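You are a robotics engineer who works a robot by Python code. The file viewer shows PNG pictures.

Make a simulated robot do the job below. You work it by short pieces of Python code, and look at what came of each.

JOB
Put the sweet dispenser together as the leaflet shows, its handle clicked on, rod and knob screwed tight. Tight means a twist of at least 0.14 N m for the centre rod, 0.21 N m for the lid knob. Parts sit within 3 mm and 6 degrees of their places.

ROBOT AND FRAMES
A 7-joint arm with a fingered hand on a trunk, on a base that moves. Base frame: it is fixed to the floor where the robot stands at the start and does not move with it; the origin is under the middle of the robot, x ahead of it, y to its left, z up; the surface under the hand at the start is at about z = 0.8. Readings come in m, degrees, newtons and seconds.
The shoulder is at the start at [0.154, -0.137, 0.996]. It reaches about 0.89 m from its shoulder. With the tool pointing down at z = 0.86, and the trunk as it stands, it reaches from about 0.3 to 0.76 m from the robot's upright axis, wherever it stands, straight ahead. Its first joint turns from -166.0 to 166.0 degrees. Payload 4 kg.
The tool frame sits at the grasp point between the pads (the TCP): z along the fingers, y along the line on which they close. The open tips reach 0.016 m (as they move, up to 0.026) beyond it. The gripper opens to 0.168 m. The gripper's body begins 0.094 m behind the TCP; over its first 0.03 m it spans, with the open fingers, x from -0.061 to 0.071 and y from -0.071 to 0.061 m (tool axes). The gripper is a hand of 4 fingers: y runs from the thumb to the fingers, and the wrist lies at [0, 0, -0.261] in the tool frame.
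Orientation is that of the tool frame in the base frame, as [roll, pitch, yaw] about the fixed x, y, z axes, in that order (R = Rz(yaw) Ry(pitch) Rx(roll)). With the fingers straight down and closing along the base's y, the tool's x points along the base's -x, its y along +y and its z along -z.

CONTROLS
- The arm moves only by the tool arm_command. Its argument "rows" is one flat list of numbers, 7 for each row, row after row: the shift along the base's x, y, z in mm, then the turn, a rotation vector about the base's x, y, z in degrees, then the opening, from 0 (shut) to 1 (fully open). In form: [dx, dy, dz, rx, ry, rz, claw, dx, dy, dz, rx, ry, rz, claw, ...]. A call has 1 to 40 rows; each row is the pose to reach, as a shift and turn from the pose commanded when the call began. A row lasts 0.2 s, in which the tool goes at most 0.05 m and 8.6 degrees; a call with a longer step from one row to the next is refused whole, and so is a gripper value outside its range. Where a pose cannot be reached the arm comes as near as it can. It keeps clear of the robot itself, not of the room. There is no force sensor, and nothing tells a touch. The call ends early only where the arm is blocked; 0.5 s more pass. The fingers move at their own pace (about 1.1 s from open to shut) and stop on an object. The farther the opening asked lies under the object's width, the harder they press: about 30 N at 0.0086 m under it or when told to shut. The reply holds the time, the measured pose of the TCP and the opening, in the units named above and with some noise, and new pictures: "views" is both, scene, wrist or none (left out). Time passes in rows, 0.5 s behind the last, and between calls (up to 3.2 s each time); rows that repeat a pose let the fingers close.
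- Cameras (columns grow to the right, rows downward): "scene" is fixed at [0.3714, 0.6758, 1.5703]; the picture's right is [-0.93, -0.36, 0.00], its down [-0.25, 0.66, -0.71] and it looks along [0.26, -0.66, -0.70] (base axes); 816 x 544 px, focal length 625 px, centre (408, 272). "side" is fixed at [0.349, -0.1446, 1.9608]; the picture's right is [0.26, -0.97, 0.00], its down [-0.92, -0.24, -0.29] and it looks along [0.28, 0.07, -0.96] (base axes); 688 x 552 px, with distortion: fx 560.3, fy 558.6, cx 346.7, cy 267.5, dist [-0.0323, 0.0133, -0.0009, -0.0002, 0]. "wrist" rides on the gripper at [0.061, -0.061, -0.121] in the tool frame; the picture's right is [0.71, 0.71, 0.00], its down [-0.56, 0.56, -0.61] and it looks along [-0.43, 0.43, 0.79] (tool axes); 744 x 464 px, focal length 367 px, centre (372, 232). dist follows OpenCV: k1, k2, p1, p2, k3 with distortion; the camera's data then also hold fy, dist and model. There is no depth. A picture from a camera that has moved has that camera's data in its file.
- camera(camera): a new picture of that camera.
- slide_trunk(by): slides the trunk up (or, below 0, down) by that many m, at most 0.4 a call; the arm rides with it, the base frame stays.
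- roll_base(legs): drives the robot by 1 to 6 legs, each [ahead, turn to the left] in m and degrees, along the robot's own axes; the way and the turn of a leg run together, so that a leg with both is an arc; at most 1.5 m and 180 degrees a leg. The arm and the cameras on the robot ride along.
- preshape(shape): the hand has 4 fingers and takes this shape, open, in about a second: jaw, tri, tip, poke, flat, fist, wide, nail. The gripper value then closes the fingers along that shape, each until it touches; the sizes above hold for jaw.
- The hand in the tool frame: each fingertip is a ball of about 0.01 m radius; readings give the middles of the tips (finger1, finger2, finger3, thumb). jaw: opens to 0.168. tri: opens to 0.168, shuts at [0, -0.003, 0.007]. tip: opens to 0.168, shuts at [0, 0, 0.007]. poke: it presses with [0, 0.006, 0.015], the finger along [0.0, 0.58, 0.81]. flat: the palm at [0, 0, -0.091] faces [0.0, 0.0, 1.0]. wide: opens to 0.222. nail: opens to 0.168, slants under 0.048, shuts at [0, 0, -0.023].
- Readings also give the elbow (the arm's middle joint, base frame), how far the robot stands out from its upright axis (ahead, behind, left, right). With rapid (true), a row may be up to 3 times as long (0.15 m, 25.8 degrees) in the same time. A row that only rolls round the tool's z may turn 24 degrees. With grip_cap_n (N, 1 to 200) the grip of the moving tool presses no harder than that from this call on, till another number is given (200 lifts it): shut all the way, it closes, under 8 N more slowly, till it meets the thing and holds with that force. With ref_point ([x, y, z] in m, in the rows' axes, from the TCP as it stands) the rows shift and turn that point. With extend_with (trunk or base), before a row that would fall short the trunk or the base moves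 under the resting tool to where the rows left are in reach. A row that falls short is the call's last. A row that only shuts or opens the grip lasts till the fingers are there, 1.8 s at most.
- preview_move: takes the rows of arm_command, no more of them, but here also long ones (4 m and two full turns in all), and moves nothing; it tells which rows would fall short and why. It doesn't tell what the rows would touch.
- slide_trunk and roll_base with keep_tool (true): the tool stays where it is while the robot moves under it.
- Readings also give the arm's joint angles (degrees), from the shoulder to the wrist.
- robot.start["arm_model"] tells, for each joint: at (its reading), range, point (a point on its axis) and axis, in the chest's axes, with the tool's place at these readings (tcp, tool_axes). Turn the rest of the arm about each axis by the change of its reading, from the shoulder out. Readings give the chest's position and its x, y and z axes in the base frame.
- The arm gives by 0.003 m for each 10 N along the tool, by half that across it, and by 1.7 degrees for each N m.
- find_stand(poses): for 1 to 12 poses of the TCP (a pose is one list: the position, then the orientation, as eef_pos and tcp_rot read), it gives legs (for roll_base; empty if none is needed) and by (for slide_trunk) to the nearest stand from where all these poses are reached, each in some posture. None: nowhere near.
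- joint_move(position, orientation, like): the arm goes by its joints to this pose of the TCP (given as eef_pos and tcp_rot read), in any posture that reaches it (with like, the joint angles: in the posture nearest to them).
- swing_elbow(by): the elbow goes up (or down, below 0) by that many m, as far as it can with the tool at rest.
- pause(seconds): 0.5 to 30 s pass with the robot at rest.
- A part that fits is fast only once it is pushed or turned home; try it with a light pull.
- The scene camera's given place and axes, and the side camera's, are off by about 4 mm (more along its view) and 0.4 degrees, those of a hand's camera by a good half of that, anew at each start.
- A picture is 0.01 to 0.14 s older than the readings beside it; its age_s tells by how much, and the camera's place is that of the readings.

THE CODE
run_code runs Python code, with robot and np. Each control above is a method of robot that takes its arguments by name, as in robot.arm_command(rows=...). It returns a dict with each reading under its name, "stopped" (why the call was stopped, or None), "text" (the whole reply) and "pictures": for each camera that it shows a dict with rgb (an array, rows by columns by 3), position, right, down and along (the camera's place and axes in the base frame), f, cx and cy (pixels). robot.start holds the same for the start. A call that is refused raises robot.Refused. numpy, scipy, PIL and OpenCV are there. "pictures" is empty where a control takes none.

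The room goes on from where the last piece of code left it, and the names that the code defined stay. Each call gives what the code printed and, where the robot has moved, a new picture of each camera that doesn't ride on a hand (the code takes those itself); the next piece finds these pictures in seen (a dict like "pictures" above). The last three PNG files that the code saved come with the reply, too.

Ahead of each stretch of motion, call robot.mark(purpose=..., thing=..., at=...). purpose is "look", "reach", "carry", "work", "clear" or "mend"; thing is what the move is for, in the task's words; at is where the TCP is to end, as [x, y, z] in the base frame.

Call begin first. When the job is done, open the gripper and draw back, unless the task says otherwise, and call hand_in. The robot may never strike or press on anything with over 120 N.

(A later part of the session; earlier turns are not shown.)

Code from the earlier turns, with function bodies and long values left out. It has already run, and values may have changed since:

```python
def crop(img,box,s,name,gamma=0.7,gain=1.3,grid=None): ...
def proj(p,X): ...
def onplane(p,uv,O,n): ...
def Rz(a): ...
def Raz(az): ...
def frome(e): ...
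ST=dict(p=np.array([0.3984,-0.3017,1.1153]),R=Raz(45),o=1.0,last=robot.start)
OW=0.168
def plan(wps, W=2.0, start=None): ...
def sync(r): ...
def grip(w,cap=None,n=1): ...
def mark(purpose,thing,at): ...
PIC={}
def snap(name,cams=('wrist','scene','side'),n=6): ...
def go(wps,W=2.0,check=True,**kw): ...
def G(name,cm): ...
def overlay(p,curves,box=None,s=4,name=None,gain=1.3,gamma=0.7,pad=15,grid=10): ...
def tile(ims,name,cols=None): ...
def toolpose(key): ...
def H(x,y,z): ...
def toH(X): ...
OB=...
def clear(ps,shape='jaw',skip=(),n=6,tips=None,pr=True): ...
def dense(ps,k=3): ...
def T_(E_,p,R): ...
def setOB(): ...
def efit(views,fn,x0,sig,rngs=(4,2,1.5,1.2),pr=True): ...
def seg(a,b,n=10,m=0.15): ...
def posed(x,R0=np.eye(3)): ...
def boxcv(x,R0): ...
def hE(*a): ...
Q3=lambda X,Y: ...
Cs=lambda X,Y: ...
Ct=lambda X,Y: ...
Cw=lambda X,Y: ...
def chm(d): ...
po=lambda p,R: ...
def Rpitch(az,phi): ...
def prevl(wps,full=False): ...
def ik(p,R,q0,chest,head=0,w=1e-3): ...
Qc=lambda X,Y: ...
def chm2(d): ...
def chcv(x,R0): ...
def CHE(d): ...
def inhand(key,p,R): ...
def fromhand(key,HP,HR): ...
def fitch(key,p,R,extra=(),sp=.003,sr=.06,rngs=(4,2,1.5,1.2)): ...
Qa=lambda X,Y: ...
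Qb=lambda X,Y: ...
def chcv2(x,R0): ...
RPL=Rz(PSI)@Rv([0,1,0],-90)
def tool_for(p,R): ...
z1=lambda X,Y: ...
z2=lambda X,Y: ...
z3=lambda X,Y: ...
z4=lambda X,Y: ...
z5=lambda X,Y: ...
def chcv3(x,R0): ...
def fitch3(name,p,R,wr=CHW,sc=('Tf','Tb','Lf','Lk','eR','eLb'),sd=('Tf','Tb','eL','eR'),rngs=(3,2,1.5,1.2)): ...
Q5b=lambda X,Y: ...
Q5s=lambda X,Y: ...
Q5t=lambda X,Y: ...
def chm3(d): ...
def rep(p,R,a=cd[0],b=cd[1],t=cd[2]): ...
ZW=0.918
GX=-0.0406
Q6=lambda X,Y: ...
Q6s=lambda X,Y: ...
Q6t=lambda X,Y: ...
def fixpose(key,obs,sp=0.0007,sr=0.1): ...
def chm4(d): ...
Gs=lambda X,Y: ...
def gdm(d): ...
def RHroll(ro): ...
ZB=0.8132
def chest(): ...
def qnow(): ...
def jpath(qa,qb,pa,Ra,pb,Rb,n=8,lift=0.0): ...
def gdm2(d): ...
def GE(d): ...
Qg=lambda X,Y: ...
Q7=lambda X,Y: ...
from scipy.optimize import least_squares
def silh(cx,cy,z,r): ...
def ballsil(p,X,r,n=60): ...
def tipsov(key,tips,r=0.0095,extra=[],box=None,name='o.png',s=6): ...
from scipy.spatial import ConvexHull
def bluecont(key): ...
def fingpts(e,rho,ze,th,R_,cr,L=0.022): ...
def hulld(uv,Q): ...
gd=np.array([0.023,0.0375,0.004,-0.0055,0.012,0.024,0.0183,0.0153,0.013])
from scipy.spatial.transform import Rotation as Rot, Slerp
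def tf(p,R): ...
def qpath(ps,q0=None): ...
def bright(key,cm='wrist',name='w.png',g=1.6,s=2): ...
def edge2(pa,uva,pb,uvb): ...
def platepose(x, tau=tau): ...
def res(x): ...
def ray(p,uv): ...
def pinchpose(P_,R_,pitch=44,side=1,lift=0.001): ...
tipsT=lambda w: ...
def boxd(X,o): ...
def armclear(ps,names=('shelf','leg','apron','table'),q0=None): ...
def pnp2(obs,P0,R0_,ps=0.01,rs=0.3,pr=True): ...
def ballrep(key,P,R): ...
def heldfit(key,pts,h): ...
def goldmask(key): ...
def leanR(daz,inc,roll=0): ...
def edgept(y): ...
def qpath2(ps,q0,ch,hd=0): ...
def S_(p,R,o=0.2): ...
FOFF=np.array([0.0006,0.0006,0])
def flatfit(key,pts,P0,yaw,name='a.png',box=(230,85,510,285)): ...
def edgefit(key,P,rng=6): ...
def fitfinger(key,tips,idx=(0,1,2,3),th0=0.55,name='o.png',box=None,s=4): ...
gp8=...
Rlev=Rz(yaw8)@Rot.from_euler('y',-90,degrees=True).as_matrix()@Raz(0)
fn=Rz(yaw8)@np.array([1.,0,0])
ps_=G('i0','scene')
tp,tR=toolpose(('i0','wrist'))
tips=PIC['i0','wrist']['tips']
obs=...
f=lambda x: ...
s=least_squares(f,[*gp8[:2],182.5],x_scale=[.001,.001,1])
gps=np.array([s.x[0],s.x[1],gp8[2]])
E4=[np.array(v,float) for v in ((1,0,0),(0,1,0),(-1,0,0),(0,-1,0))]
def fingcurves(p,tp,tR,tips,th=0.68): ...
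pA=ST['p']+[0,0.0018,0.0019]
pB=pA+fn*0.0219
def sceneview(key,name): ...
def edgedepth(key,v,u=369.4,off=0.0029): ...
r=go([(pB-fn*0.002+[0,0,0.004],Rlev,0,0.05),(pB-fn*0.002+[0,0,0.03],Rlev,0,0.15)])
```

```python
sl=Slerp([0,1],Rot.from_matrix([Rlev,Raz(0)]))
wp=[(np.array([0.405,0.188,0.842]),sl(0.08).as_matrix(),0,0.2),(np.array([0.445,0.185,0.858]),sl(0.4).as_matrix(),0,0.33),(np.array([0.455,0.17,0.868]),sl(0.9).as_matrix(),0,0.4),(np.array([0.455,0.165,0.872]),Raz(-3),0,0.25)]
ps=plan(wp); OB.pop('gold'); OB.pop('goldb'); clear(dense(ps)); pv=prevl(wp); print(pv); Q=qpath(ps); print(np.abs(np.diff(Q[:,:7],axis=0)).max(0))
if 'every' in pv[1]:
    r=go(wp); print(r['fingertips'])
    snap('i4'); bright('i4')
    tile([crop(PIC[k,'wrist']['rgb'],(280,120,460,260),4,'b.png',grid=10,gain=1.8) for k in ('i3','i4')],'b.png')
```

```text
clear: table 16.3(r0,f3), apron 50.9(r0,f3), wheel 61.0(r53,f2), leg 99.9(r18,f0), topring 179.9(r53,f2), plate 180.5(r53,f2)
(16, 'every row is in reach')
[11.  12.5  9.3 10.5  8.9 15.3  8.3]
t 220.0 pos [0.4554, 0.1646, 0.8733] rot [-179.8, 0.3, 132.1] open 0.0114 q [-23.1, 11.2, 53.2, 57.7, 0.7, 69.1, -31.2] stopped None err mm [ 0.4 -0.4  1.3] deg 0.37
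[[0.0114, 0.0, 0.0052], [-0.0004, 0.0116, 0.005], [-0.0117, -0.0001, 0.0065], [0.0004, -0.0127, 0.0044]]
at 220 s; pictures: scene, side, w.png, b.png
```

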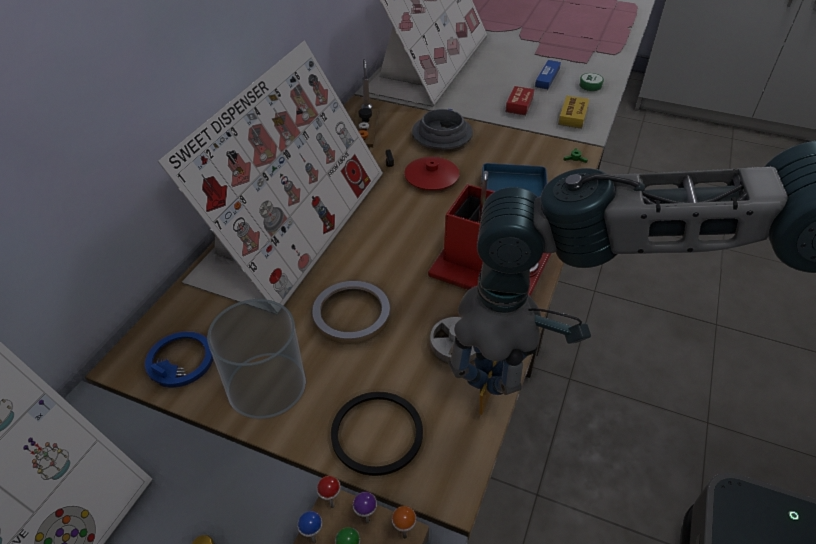

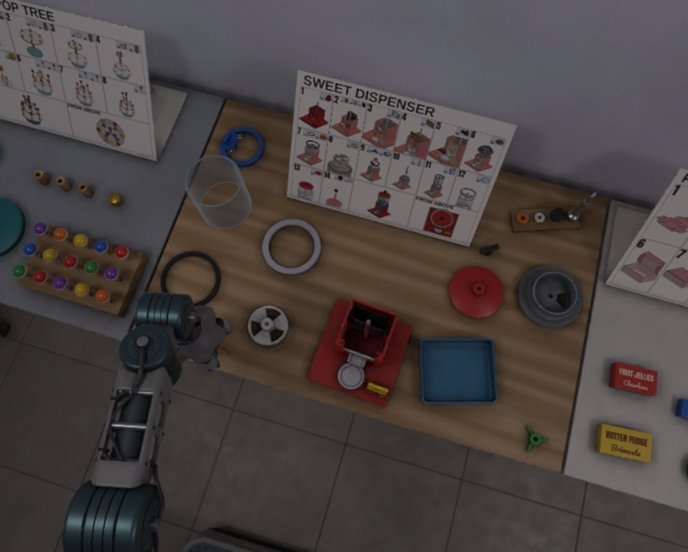

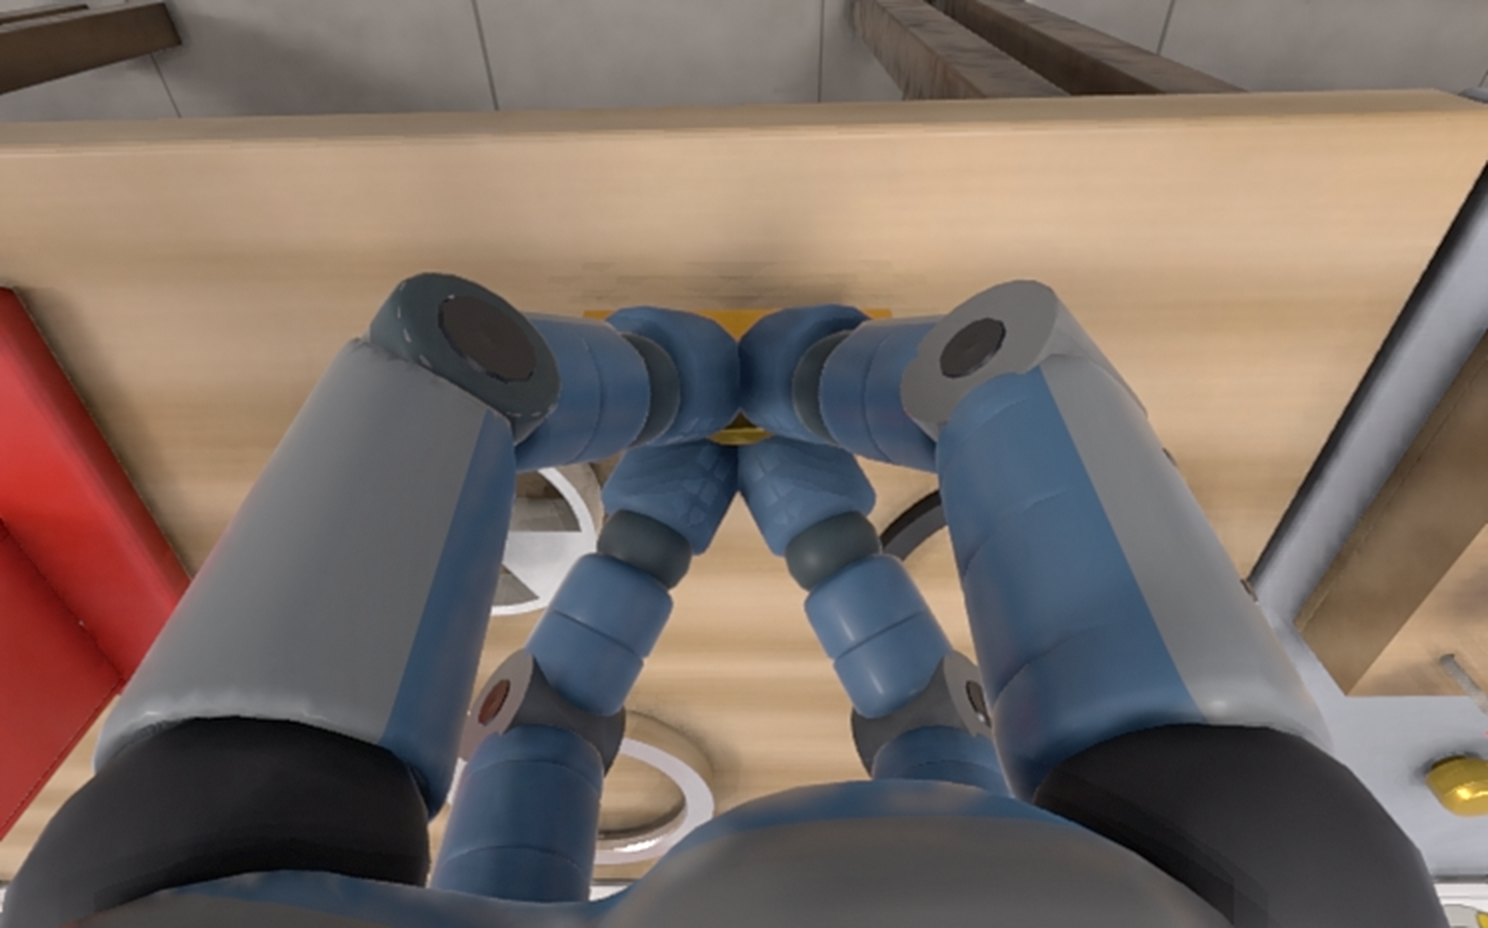

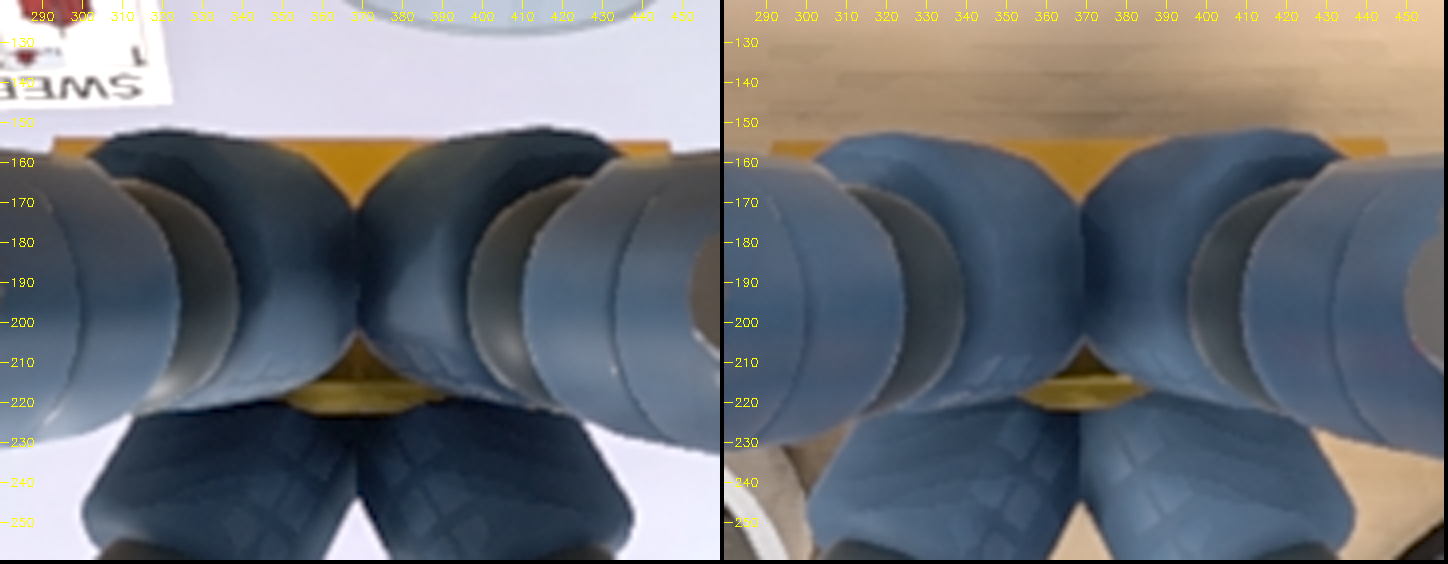

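```python
Ri=Raz(-184.9); ph=H(GX,0,0.969)
wp=[(np.array([0.462,0.13,0.915]),Raz(-30),0,0.3),(np.array([0.47,0.04,0.965]),Raz(-100),0,0.5),(np.array([0.492,-0.085,0.98]),Raz(-170),0,0.5),(ph+[0,0,0.007],Ri,0,0.3),(ph,Ri,0,0.1)]
ps=plan(wp); clear(dense(ps)); print(len(ps),prevl(wp+[(H(GX,0,0.912),Ri,0,0.3)])); Q=qpath(ps); print(np.round(Q[::4]))
for z in (0.925,0.918,0.912,0.906): print(z,end=' '); clear([(H(GX,0,z),Ri,0.006/OW)],n=4)
pc_=np.array([[0.0265,0.0265,0.046],[-0.0265,-0.0265,0.046],[-0.017,0.017,0.03]])
print([round(min(boxd(p_+pc_@R__.T,OB[k]).min() for k in ('wl','wr','pl','pr','table')),3) for p_,R__,o_ in ps])
```

```text
clear: spindle 14.1(r78,f0), pl 40.4(r86,f2), pr 40.4(r86,f1), wl 44.6(r70,f3), wr 46.6(r86,f0), table 56.2(r0,f0)
29 (32, "would fall short: row 22, 23, 24, 25, 26, 27, 28, 29, 30, 31, 32 (row 22: the arm can't take that pose from this posture; short by 0.004 m and 2.0 degrees; no clear posture reaches the last pose from here; it does with the base 0.1 m ahead and 0.0 to the left; it does with the tool turned by [10.0, -11.0, 0.0] degrees about the ")
[[-23.  12.  53.  57.  -0.  69. -29.   0.]
 [-23.  15.  51.  54.  -0.  75.  -9.   0.]
 [-23.  19.  50.  50.  -0.  79.  18.   0.]
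 [-21.  22.  51.  45.  -0.  84.  45.   0.]
 [-16.  21.  54.  37.  -0.  89.  73.   0.]
 [ -5.  13.  60.  24.   0.  96. 102.   0.]
 [  8.  -0.  65.  15.   0.  97. 125.  11.]
 [ 10.  -0.  66.  15.   0.  94. 130.  15.]]
0.925 clear: pl 9.9(r0,f2), pr 9.9(r0,f1), spindle 14.1(r0,f3), wl 18.5(r0,f3)
0.918 clear: pl 7.9(r0,f2), pr 7.9(r0,f1), spindle 14.1(r0,f3), wl 16.5(r0,f3)
0.912 clear: pl 7.5(r0,f2), pr 7.5(r0,f1), wl 13.6(r0,f3), wr 13.6(r0,f0)
0.906 clear: pl 7.5(r0,f2), pr 7.5(r0,f1), wl 10.7(r0,f3), wr 10.7(r0,f0)
[np.float64(0.029), np.float64(0.037), np.float64(0.047), np.float64(0.057), np.float64(0.066), np.float64(0.073), np.float64(0.079), np.float64(0.085), np.float64(0.091), np.float64(0.096), np.float64(0.102), np.float64(0.107), np.float64(0.113), np.float64(0.105), np.float64(0.093), np.float64(0.074), np.float64(0.056), np.float64(0.038), np.float64(0.022), np.float64(0.013), np.float64(0.015), np.float64(0.024), np.float64(0.036), np.float64(0.026), np.float64(0.017), np.float64(0.012), np.float64(0.009), np.float64(0.006), np.float64(0.005)]
at 220 s; pictures: scene, side
```

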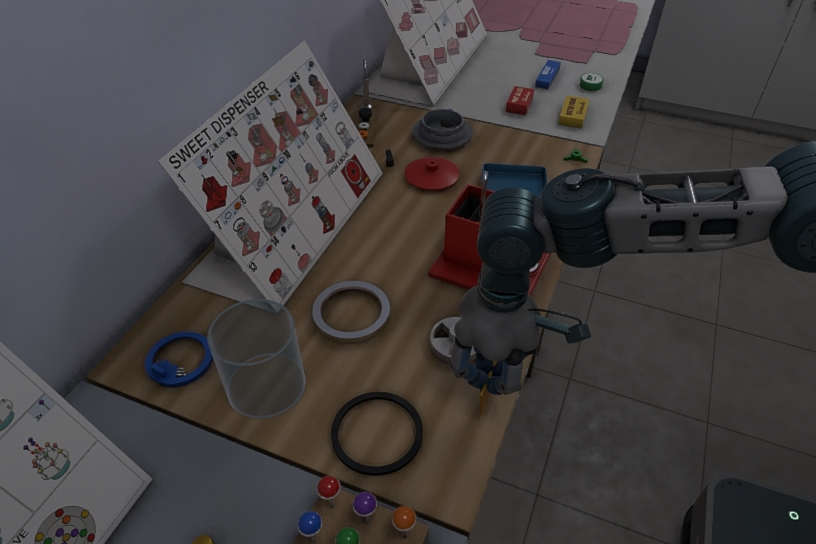

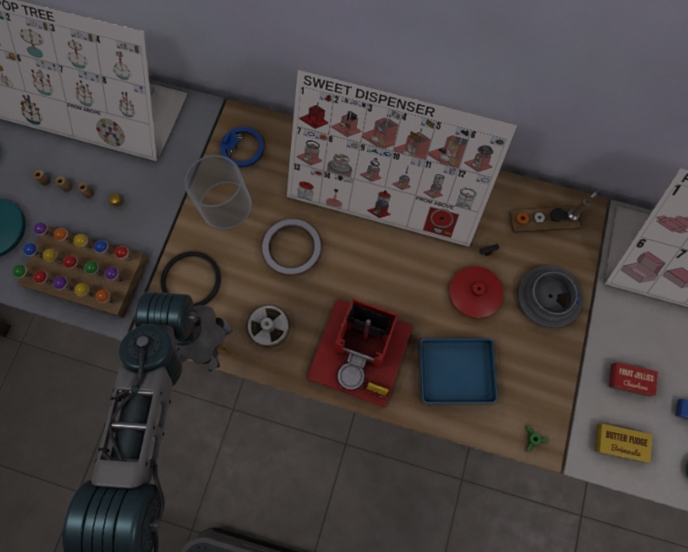

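```python
r=robot.roll_base(legs=[[0.41,0]],keep_tool=True); sync(r); ST['o']=0
print({k:r[k] for k in ('eef_pos','tcp_rot','joint angles','elbow','chest position','robot x, y, heading','stopped','clock','fingertips')})
snap('i5',cams=('wrist',),n=3)
tile([crop(PIC[k,'wrist']['rgb'],(280,120,460,260),4,'b.png',grid=10,gain=1.8) for k in ('i4','i5')],'b.png')
wp=[(np.array([0.462,0.13,0.915]),Raz(-30),0,0.3),(np.array([0.47,0.04,0.975]),Raz(-100),0,0.5),(np.array([0.492,-0.085,0.985]),Raz(-170),0,0.5),(ph+[0,0,0.007],Ri,0,0.3),(ph,Ri,0,0.1)]
ps=plan(wp); clear(dense(ps)); print(len(ps),prevl(wp+[(H(GX,0,0.912),Ri,0,0.3)])); Q=qpath(ps); print(np.round(Q[::4]))
```

```text
{'eef_pos': [0.4541, 0.1657, 0.8735], 'tcp_rot': [-179.8, 0.1, 132.1], 'joint angles': [-42.3, 28.5, 0.6, 141.0, 0.3, 38.3, -28.8], 'elbow': [0.2519, 0.1184, 1.3366], 'chest position': [0.0314, -0.0003, 1.0753], 'robot x, y, heading': [0.0311, -0.0012, -0.5], 'stopped': None, 'clock': 227.1, 'fingertips': [[0.0116, -0.0001, 0.0041], [-0.0004, 0.0116, 0.005], [-0.0117, -0.0001, 0.0065], [0.0004, -0.0127, 0.0044]]}
clear: spindle 14.2(r78,f0), pl 40.4(r86,f2), pr 40.4(r86,f1), wl 46.6(r86,f3), wr 46.6(r86,f0), table 57.6(r0,f1)
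29 (32, 'would fall short: row 26, 27, 28, 29, 30, 31, 32 (row 26: joint 5, 7 at its end (1 is at the shoulder); short by 0.002 m and 10.0 degrees; another posture of the arm reaches the last pose; with extend_with the robot looks for a place from which the rows are in reach)')
[[-42.  29.   0. 141.   0.  39. -28.   0.]
 [-42.  36.  -6. 138.   0.  48. -11.   0.]
 [-41.  44.  -9. 135.  -0.  54.  11.   0.]
 [-39.  51. -10. 130.  -0.  60.  34.   0.]
 [-36.  57.  -8. 126.  -0.  62.  57.   0.]
 [-32.  61.  -3. 120.  -0.  64.  80.   0.]
 [-28.  62.   3. 113.  -0.  64.  99.   0.]
 [-26.  62.   7. 111.  -0.  62. 104.   0.]]
at 227 s; pictures: scene, side, b.png
```

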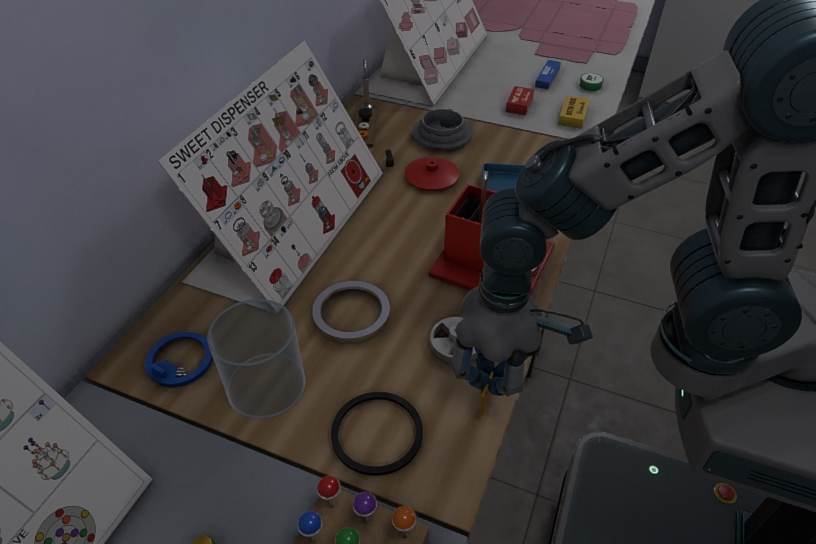

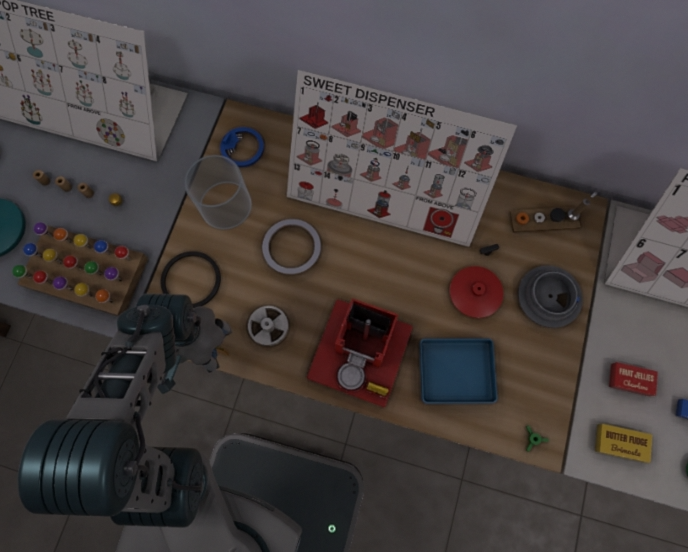

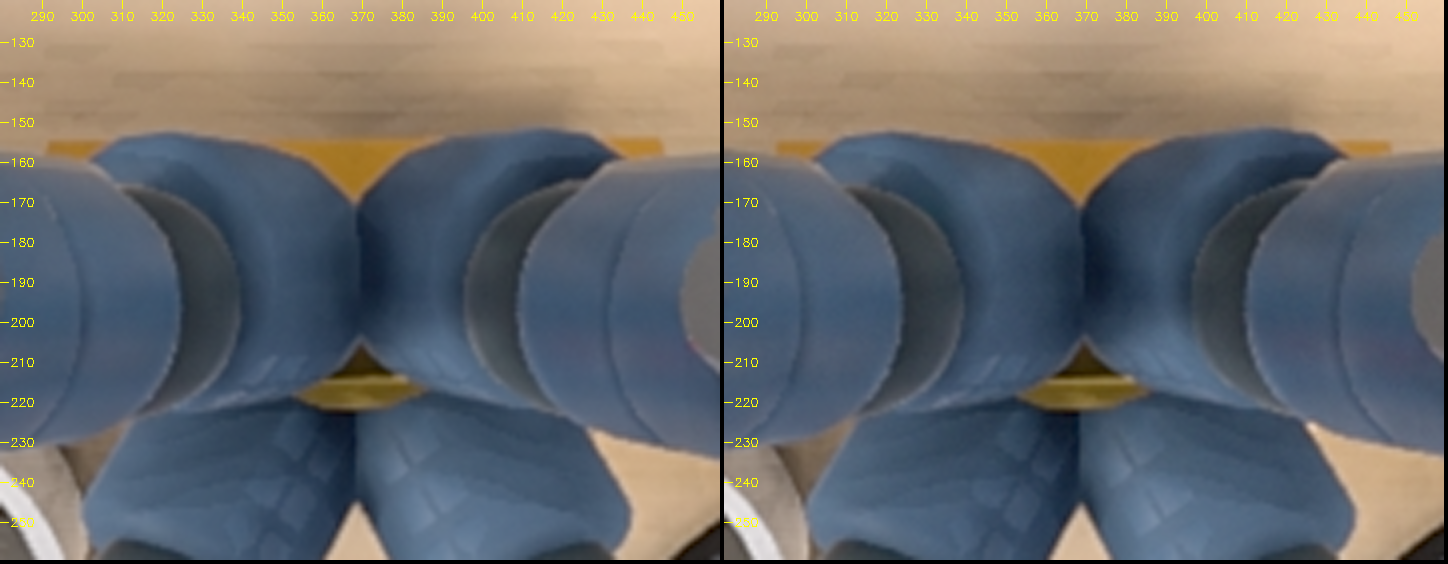

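```python
def mkrows(ps,p0=None,R0_=None):
    p0=ST['p'] if p0 is None else p0; R0_=ST['R'] if R0_ is None else R0_; rows=[]; last=np.zeros(3)
    for p_,R__,o_ in ps:
        v=Rot.from_matrix(R__@R0_.T).as_rotvec(); n=np.linalg.norm(v)
        if n>1e-6:
            alt=v-2*np.pi*v/n
            if np.linalg.norm(alt-last)<np.linalg.norm(v-last): v=alt
        last=v; rows+=[*((p_-p0)*1e3),*np.degrees(v),float(np.clip(o_,0,1))]
    return [round(float(x),4) for x in rows]
def pv(ps):
    idx=np.unique(np.r_[np.round(np.linspace(0,len(ps)-1,min(40,len(ps)))).astype(int)])
    rows=np.array(mkrows(ps)).reshape(-1,7)[idx].ravel().tolist()
    t=robot.preview_move(rows=rows)['text']; return t[:420]
def run2(ps,**kw):
    for i in range(0,len(ps),40):
        ch_=ps[i:i+40]; r=robot.arm_command(rows=mkrows(ch_),**kw)
        ST['p'],ST['R'],ST['o']=np.array(ch_[-1][0],float),ch_[-1][1],ch_[-1][2]; ST['last']=r
        if r['stopped']: print('STOPPED',r['stopped']); sync(r); ST['o']=ch_[-1][2]; break
    e=np.array(r['eef_pos'])-ST['p']; da=np.degrees(Rot.from_matrix(frome(r['tcp_rot'])@ST['R'].T).magnitude())
    print('t',r['clock'],'pos',r['eef_pos'],'open',r['opening'],'q',r['joint angles'],'err',np.round(e*1e3,1),round(da,2)); 
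    if 'short' in r['text']: print(r['text'][:400])
    return r
def go2(wp,check=True,**kw):
    ps=plan(wp)
    if check and len(ps)>6:
        t=pv(ps)
        if 'every row' not in t: print('NOT RUN:',t); return None
    return run2(ps,**kw)
print(pv(plan(wp+[(H(GX,0,0.912),Ri,0,0.3)])))
```

```text
every row is in reach
fingertips at the last pose, as now bent (base frame): [[0.521, -0.133, 0.907], [0.504, -0.131, 0.907], [0.506, -0.114, 0.906], [0.523, -0.116, 0.908]]
at 227 s; pictures: scene, side
```

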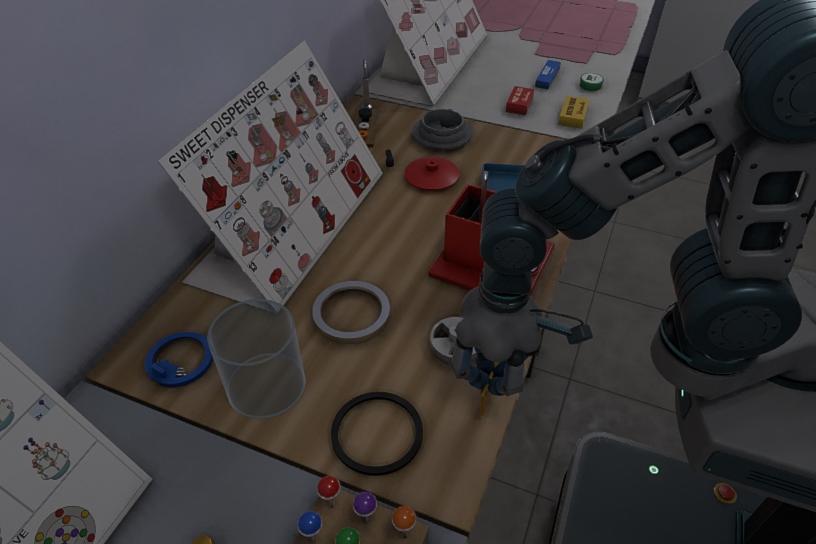

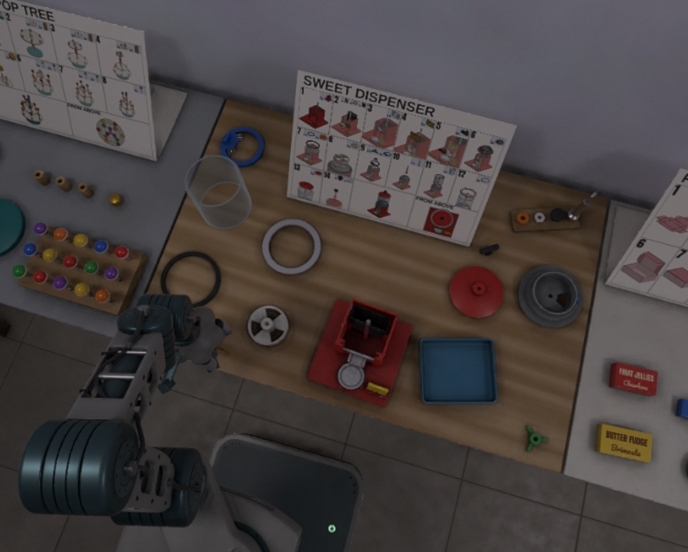

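```python
wp=[(np.array([0.475,0.135,0.91]),Raz(-25),0,0.28),(np.array([0.49,0.045,0.975]),Raz(-100),0,0.45),(np.array([0.498,-0.085,0.987]),Raz(-170),0,0.45),(ph+[0,0,0.007],Ri,0,0.25),(ph,Ri,0,0.1)]
clear(dense(plan(wp)))
r=go2(wp); print(r['fingertips'])
snap('j0')
HR=np.c_[[0,0,-1.],[0,0,0],[-0.7071,0.7071,0]]; HR[:,1]=np.cross(HR[:,2],HR[:,0]); HP=np.array([0,0,0.0225])-HR[:,2]*0.002+FOFF
def housE(): return hE(-0.047,0.047,-0.047,0.047,ZB,ZW)+[np.array([H(x,s*y,ZW) for x,y in ((-0.047,0.032),(-0.0433,0.032),(-0.0433,0.0379),(-0.038,0.0379),(-0.038,0.032),(-0.034,0.032),(-0.034,0.043))]) for s in (1,-1)]
P,R=fromhand(('j0','wrist'),HP,HR); print(toH(P))
overlay(G('j0','wrist'),T_(GE(gd),P,R)+housE(),box=(250,110,490,240),s=6,name='a.png')
overlay(G('j0','scene'),T_(GE(gd),P,R)+housE(),box=(470,165,545,245),s=14,name='b.png',grid=5,gain=1.8)
crop(PIC['j0','wrist']['rgb'],(250,110,490,240),6,'w2.png',grid=10,gain=1.6)
```

```text
clear: spindle 13.6(r90,f0), pl 40.4(r101,f2), pr 40.4(r101,f1), wl 46.6(r101,f3), wr 46.6(r101,f0), table 57.2(r0,f1)
t 234.4 pos [0.5127, -0.1244, 0.9694] open 0.0117 q [-25.2, 59.7, 6.2, 111.5, 0.6, 62.5, 104.3] err [-1.7 -0.9  0.4] 0.41
[[0.0123, 0.0001, 0.0063], [-0.0004, 0.0116, 0.005], [-0.0117, -0.0001, 0.0065], [0.0004, -0.0127, 0.0044]]
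[-0.03874647  0.00096104  0.94636606]
at 234 s; pictures: scene, side, a.png, b.png, w2.png
```

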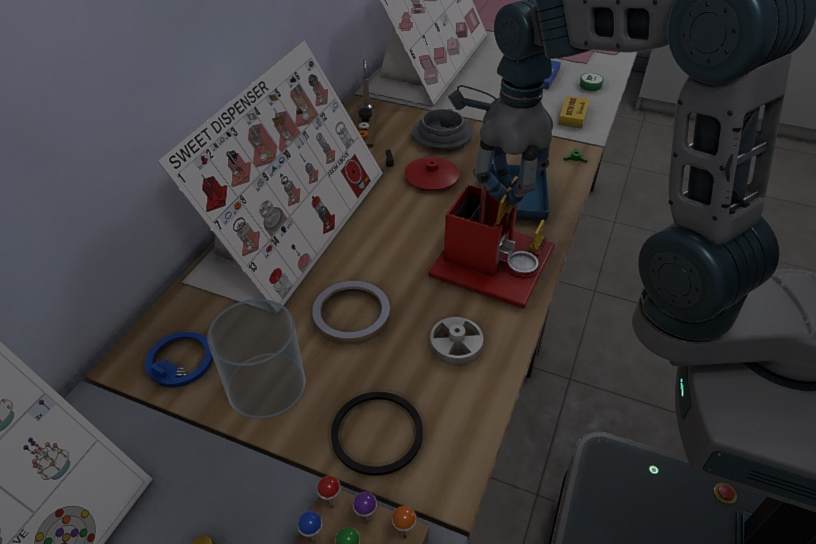

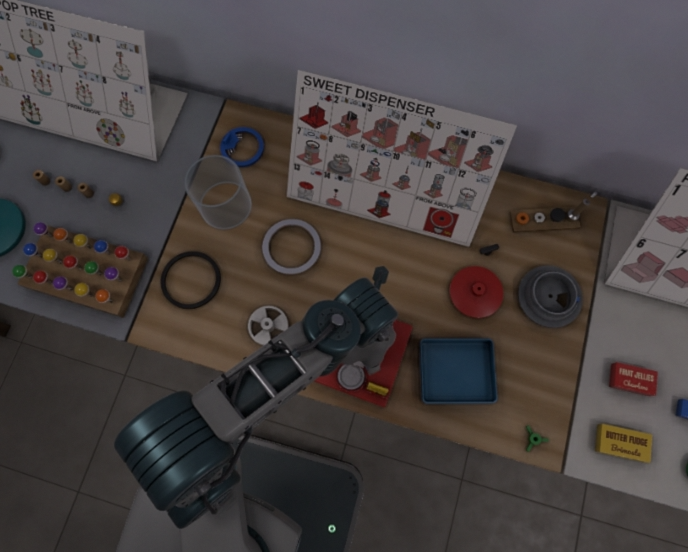

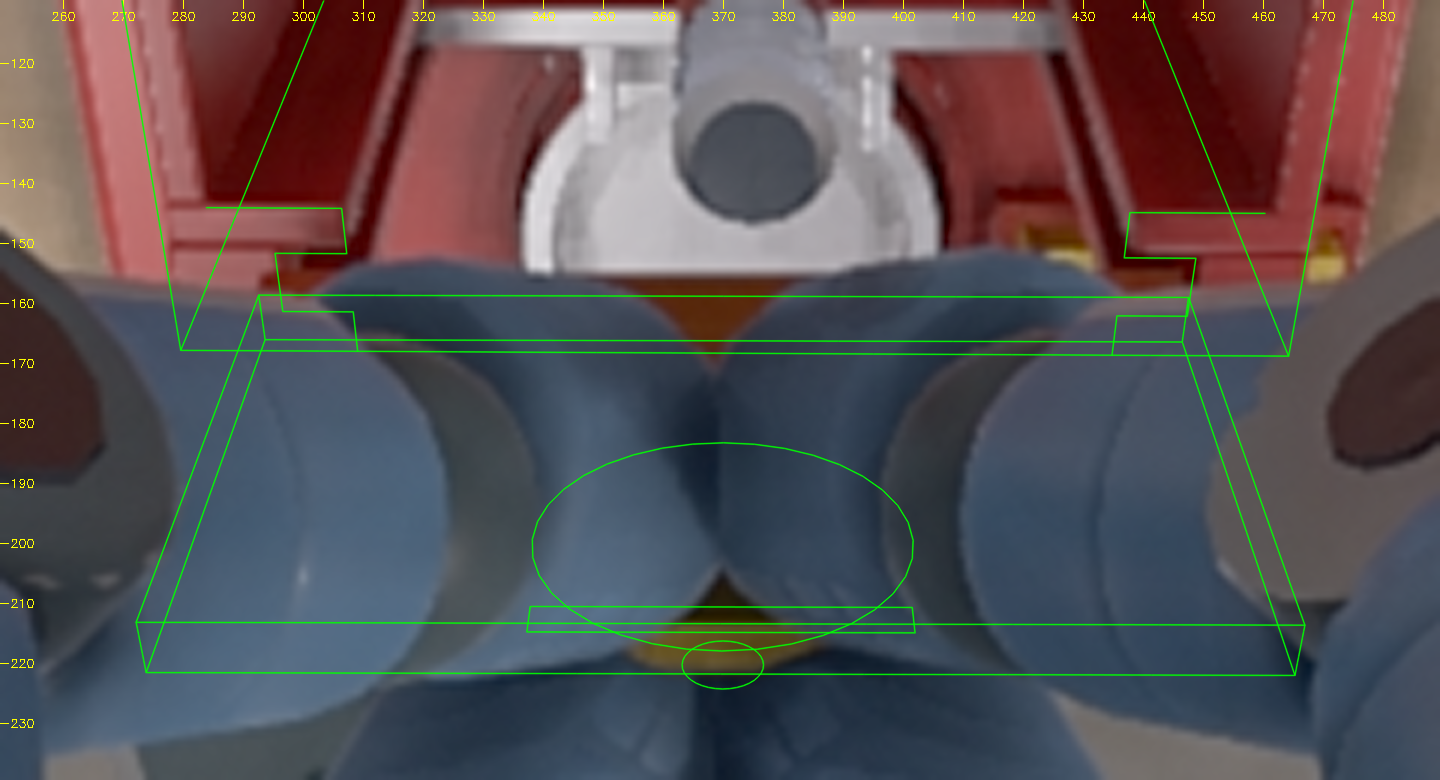

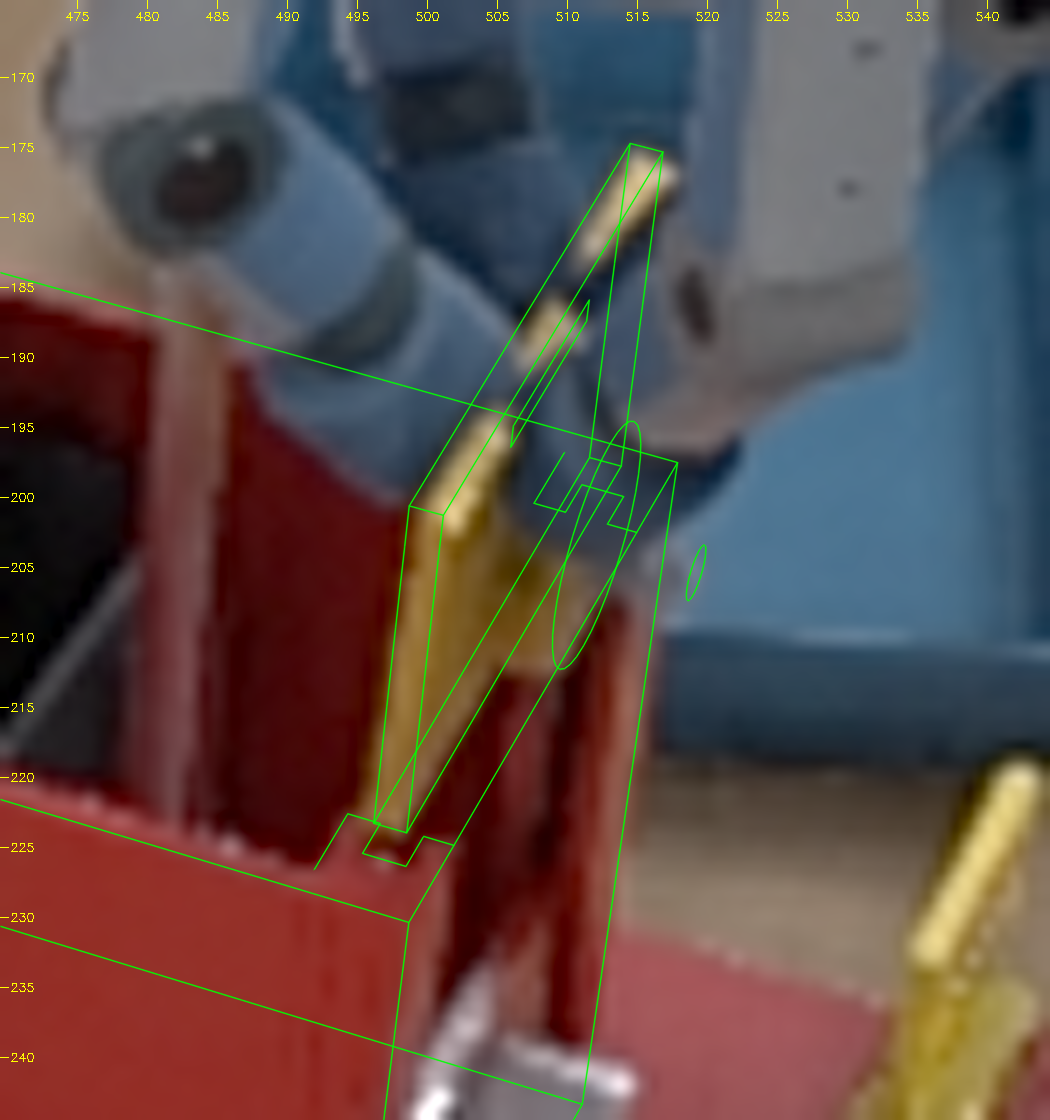

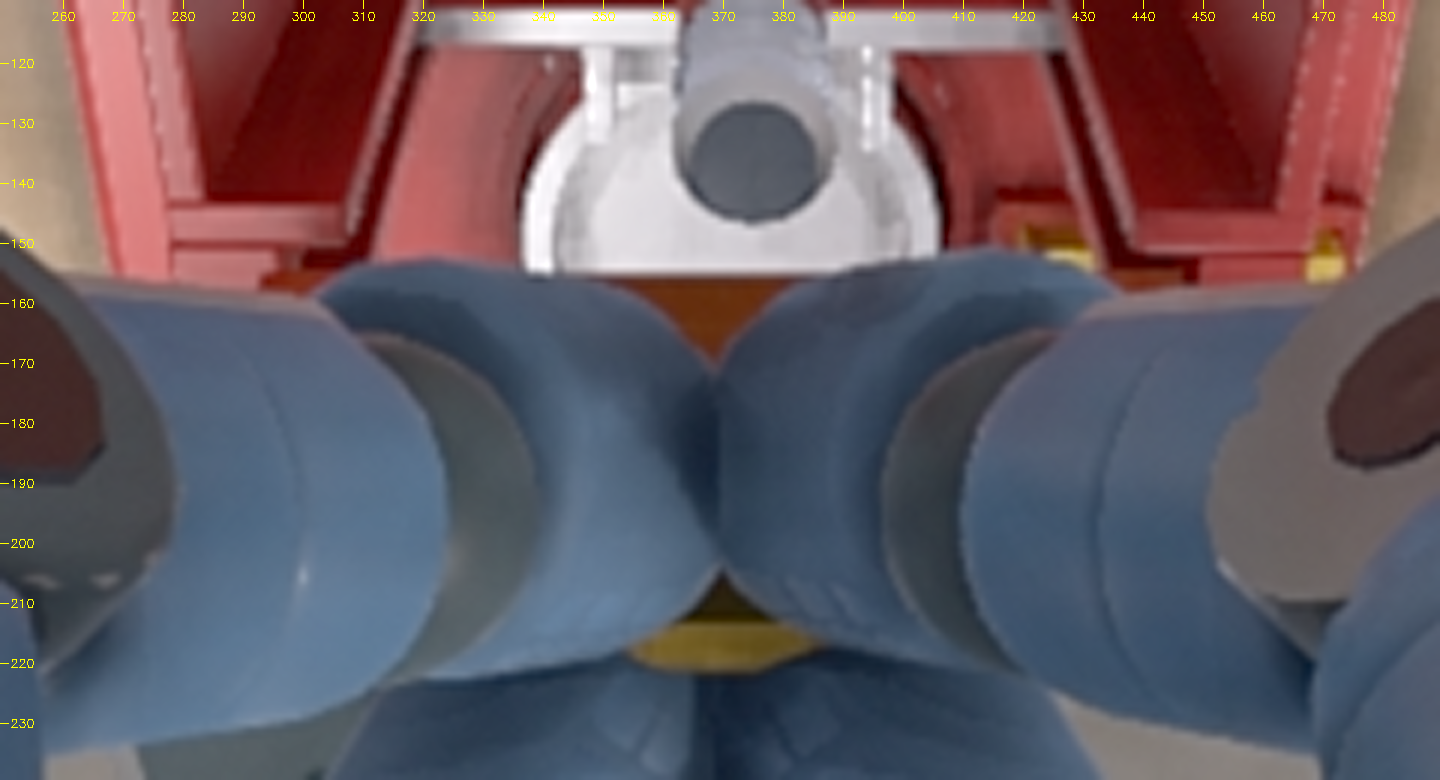

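```python
def camfix(p,obs,sp=0.0015,sr=0.15,pr=True):
    def mk(x):
        q=dict(p); Rr=Rot.from_rotvec(np.radians(x[3:])).as_matrix(); q['position']=np.array(p['position'])+x[:3]
        for k in ('right','down','along'): q[k]=Rr@np.array(p[k])
        return q
    f=lambda x:np.concatenate([(proj(mk(x),np.array(o[0])[None])[0]-o[1])/(o[2] if len(o)>2 else 0.4) for o in obs]+[x[:3]/sp,x[3:]/sr])
    s=least_squares(f,np.zeros(6),x_scale=[.001]*3+[.1]*3)
    if pr: print('camfix',np.round(s.x[:3]*1e3,1),np.round(s.x[3:],2),np.round(s.fun[:-6],1))
    return mk(s.x)
pw=camfix(G('j0','wrist'),[(H(-0.038,0.0379,ZW),(295.5,150.5)),(H(-0.038,-0.0379,ZW),(449.3,151.8)),(H(-0.038,0.032,ZW),(307.7,150.6)),(H(-0.038,-0.032,ZW),(437.3,151.7))],sr=0.3)
ps_=G('j0','scene')
a=crop(PIC['j0','scene']['rgb'],(488,212,508,234),40,'a.png',grid=1,gain=2.2)
P0,R0_=fromhand(('j0','wrist'),HP,HR); P0=P0+(pw['position']-G('j0','wrist')['position'])
obs=[(pw,(-0.023,0.0373,0),(293.2,155),0.4),(pw,(-0.023,-0.0373,0),(446.8,154.5),0.4),(pw,(0.023,0,0),(370,213),np.array([5,0.4])),(pw,(0.023,0,0.004),(370,221.7),np.array([5,0.4])),
 (ps_,(0.023,0.0373,0),(499.2,201),0.5),(ps_,(-0.023,0.0373,0),(496,223.8),0.5),(ps_,(-0.023,0.0373,0.004),(498.4,224.5),0.5),(ps_,(0.023,-0.0373,0.004),(517.8,176.3),0.6)]
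Pj,Rj=pnp2(obs,P0,R0_,ps=0.0015,rs=0.02)
for m in ((-0.023,0.0373,0.002),(-0.023,-0.0373,0.002),(0.023,0.0373,0.002),(0.023,-0.0373,0.002)): print(np.round((toH(Pj+Rj@np.array(m))-[GX,0,ZW])*1e3,2))
print(np.round(np.degrees(Rot.from_matrix(RPL@Rj.T).as_rotvec()),2))
```

```text
camfix [-0.3  0.2  0. ] [0.08 0.04 0.12] [ 0.3  0.1 -0.1 -0.1 -0.3  0.1  0.1 -0.1]
res [-0.5  0.5  0.5  0.7  0.   0.5  0.1 -1.3  0.9  0.5 -0.6 -0.3 -0.7 -0.2 -0.7  0.2] d mm [ 0.2 -0.1 -1.3] deg [ 0.2 -2.8  0.3]
[ 0.29 38.45  4.34]
[  0.91 -36.14   3.82]
[-1.54 38.12 50.31]
[ -0.93 -36.48  49.79]
[-0.21  2.31 -0.46]
at 234 s; pictures: a.png
```

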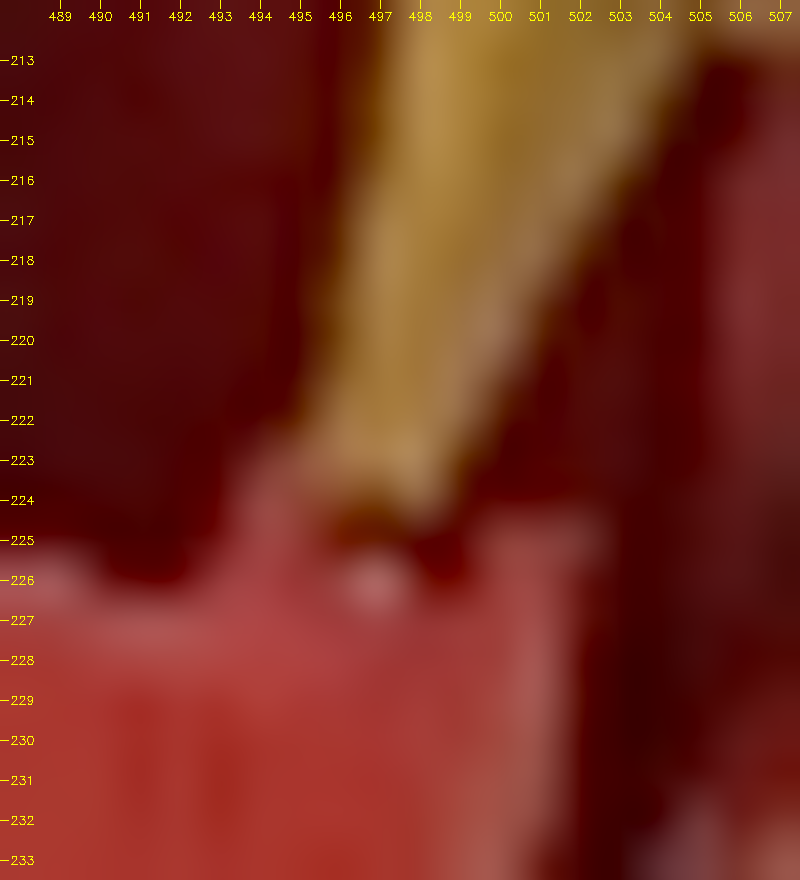

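```python
def newcmd(cp,cR,np_,nR):
    dR=nR@cR.T; return np_+dR@(ST['p']-cp),dR@ST['R']
bc=Pj+Rj@np.array([-0.023,0,0.002])
Rn=Slerp([0,1],Rot.from_matrix([Rj,RPL]))(0.9).as_matrix()
pn,Rn2=newcmd(bc,Rj,H(GX,0,ZW+0.0025),Rn); print(pn-ST['p'])
r=go2([(pn,Rn2,0,0.03),(pn+[0,0,-0.0005],Rn2,0,0.005),(pn+[0,0,-0.0125],Rn2,0,0.04)],check=False); print(r['fingertips'])
snap('j1')
a=crop(PIC['j1','wrist']['rgb'],(250,110,490,240),6,'a.png',grid=10,gain=1.6)
b=crop(PIC['j1','scene']['rgb'],(475,170,535,245),14,'b.png',grid=5,gain=2.0)
```

```text
[ 0.00100276 -0.00094504 -0.00158266]
t 238.6 pos [0.5137, -0.124, 0.9552] open 0.012 q [-25.2, 58.6, 8.6, 111.4, 2.6, 61.4, 104.1] err [-1.7  0.5  0.3] 0.26
[[0.0123, 0.0001, 0.0063], [-0.0005, 0.0103, 0.006], [-0.0117, -0.0001, 0.0065], [0.0004, -0.0127, 0.0044]]
at 239 s; pictures: scene, side, a.png, b.png
```

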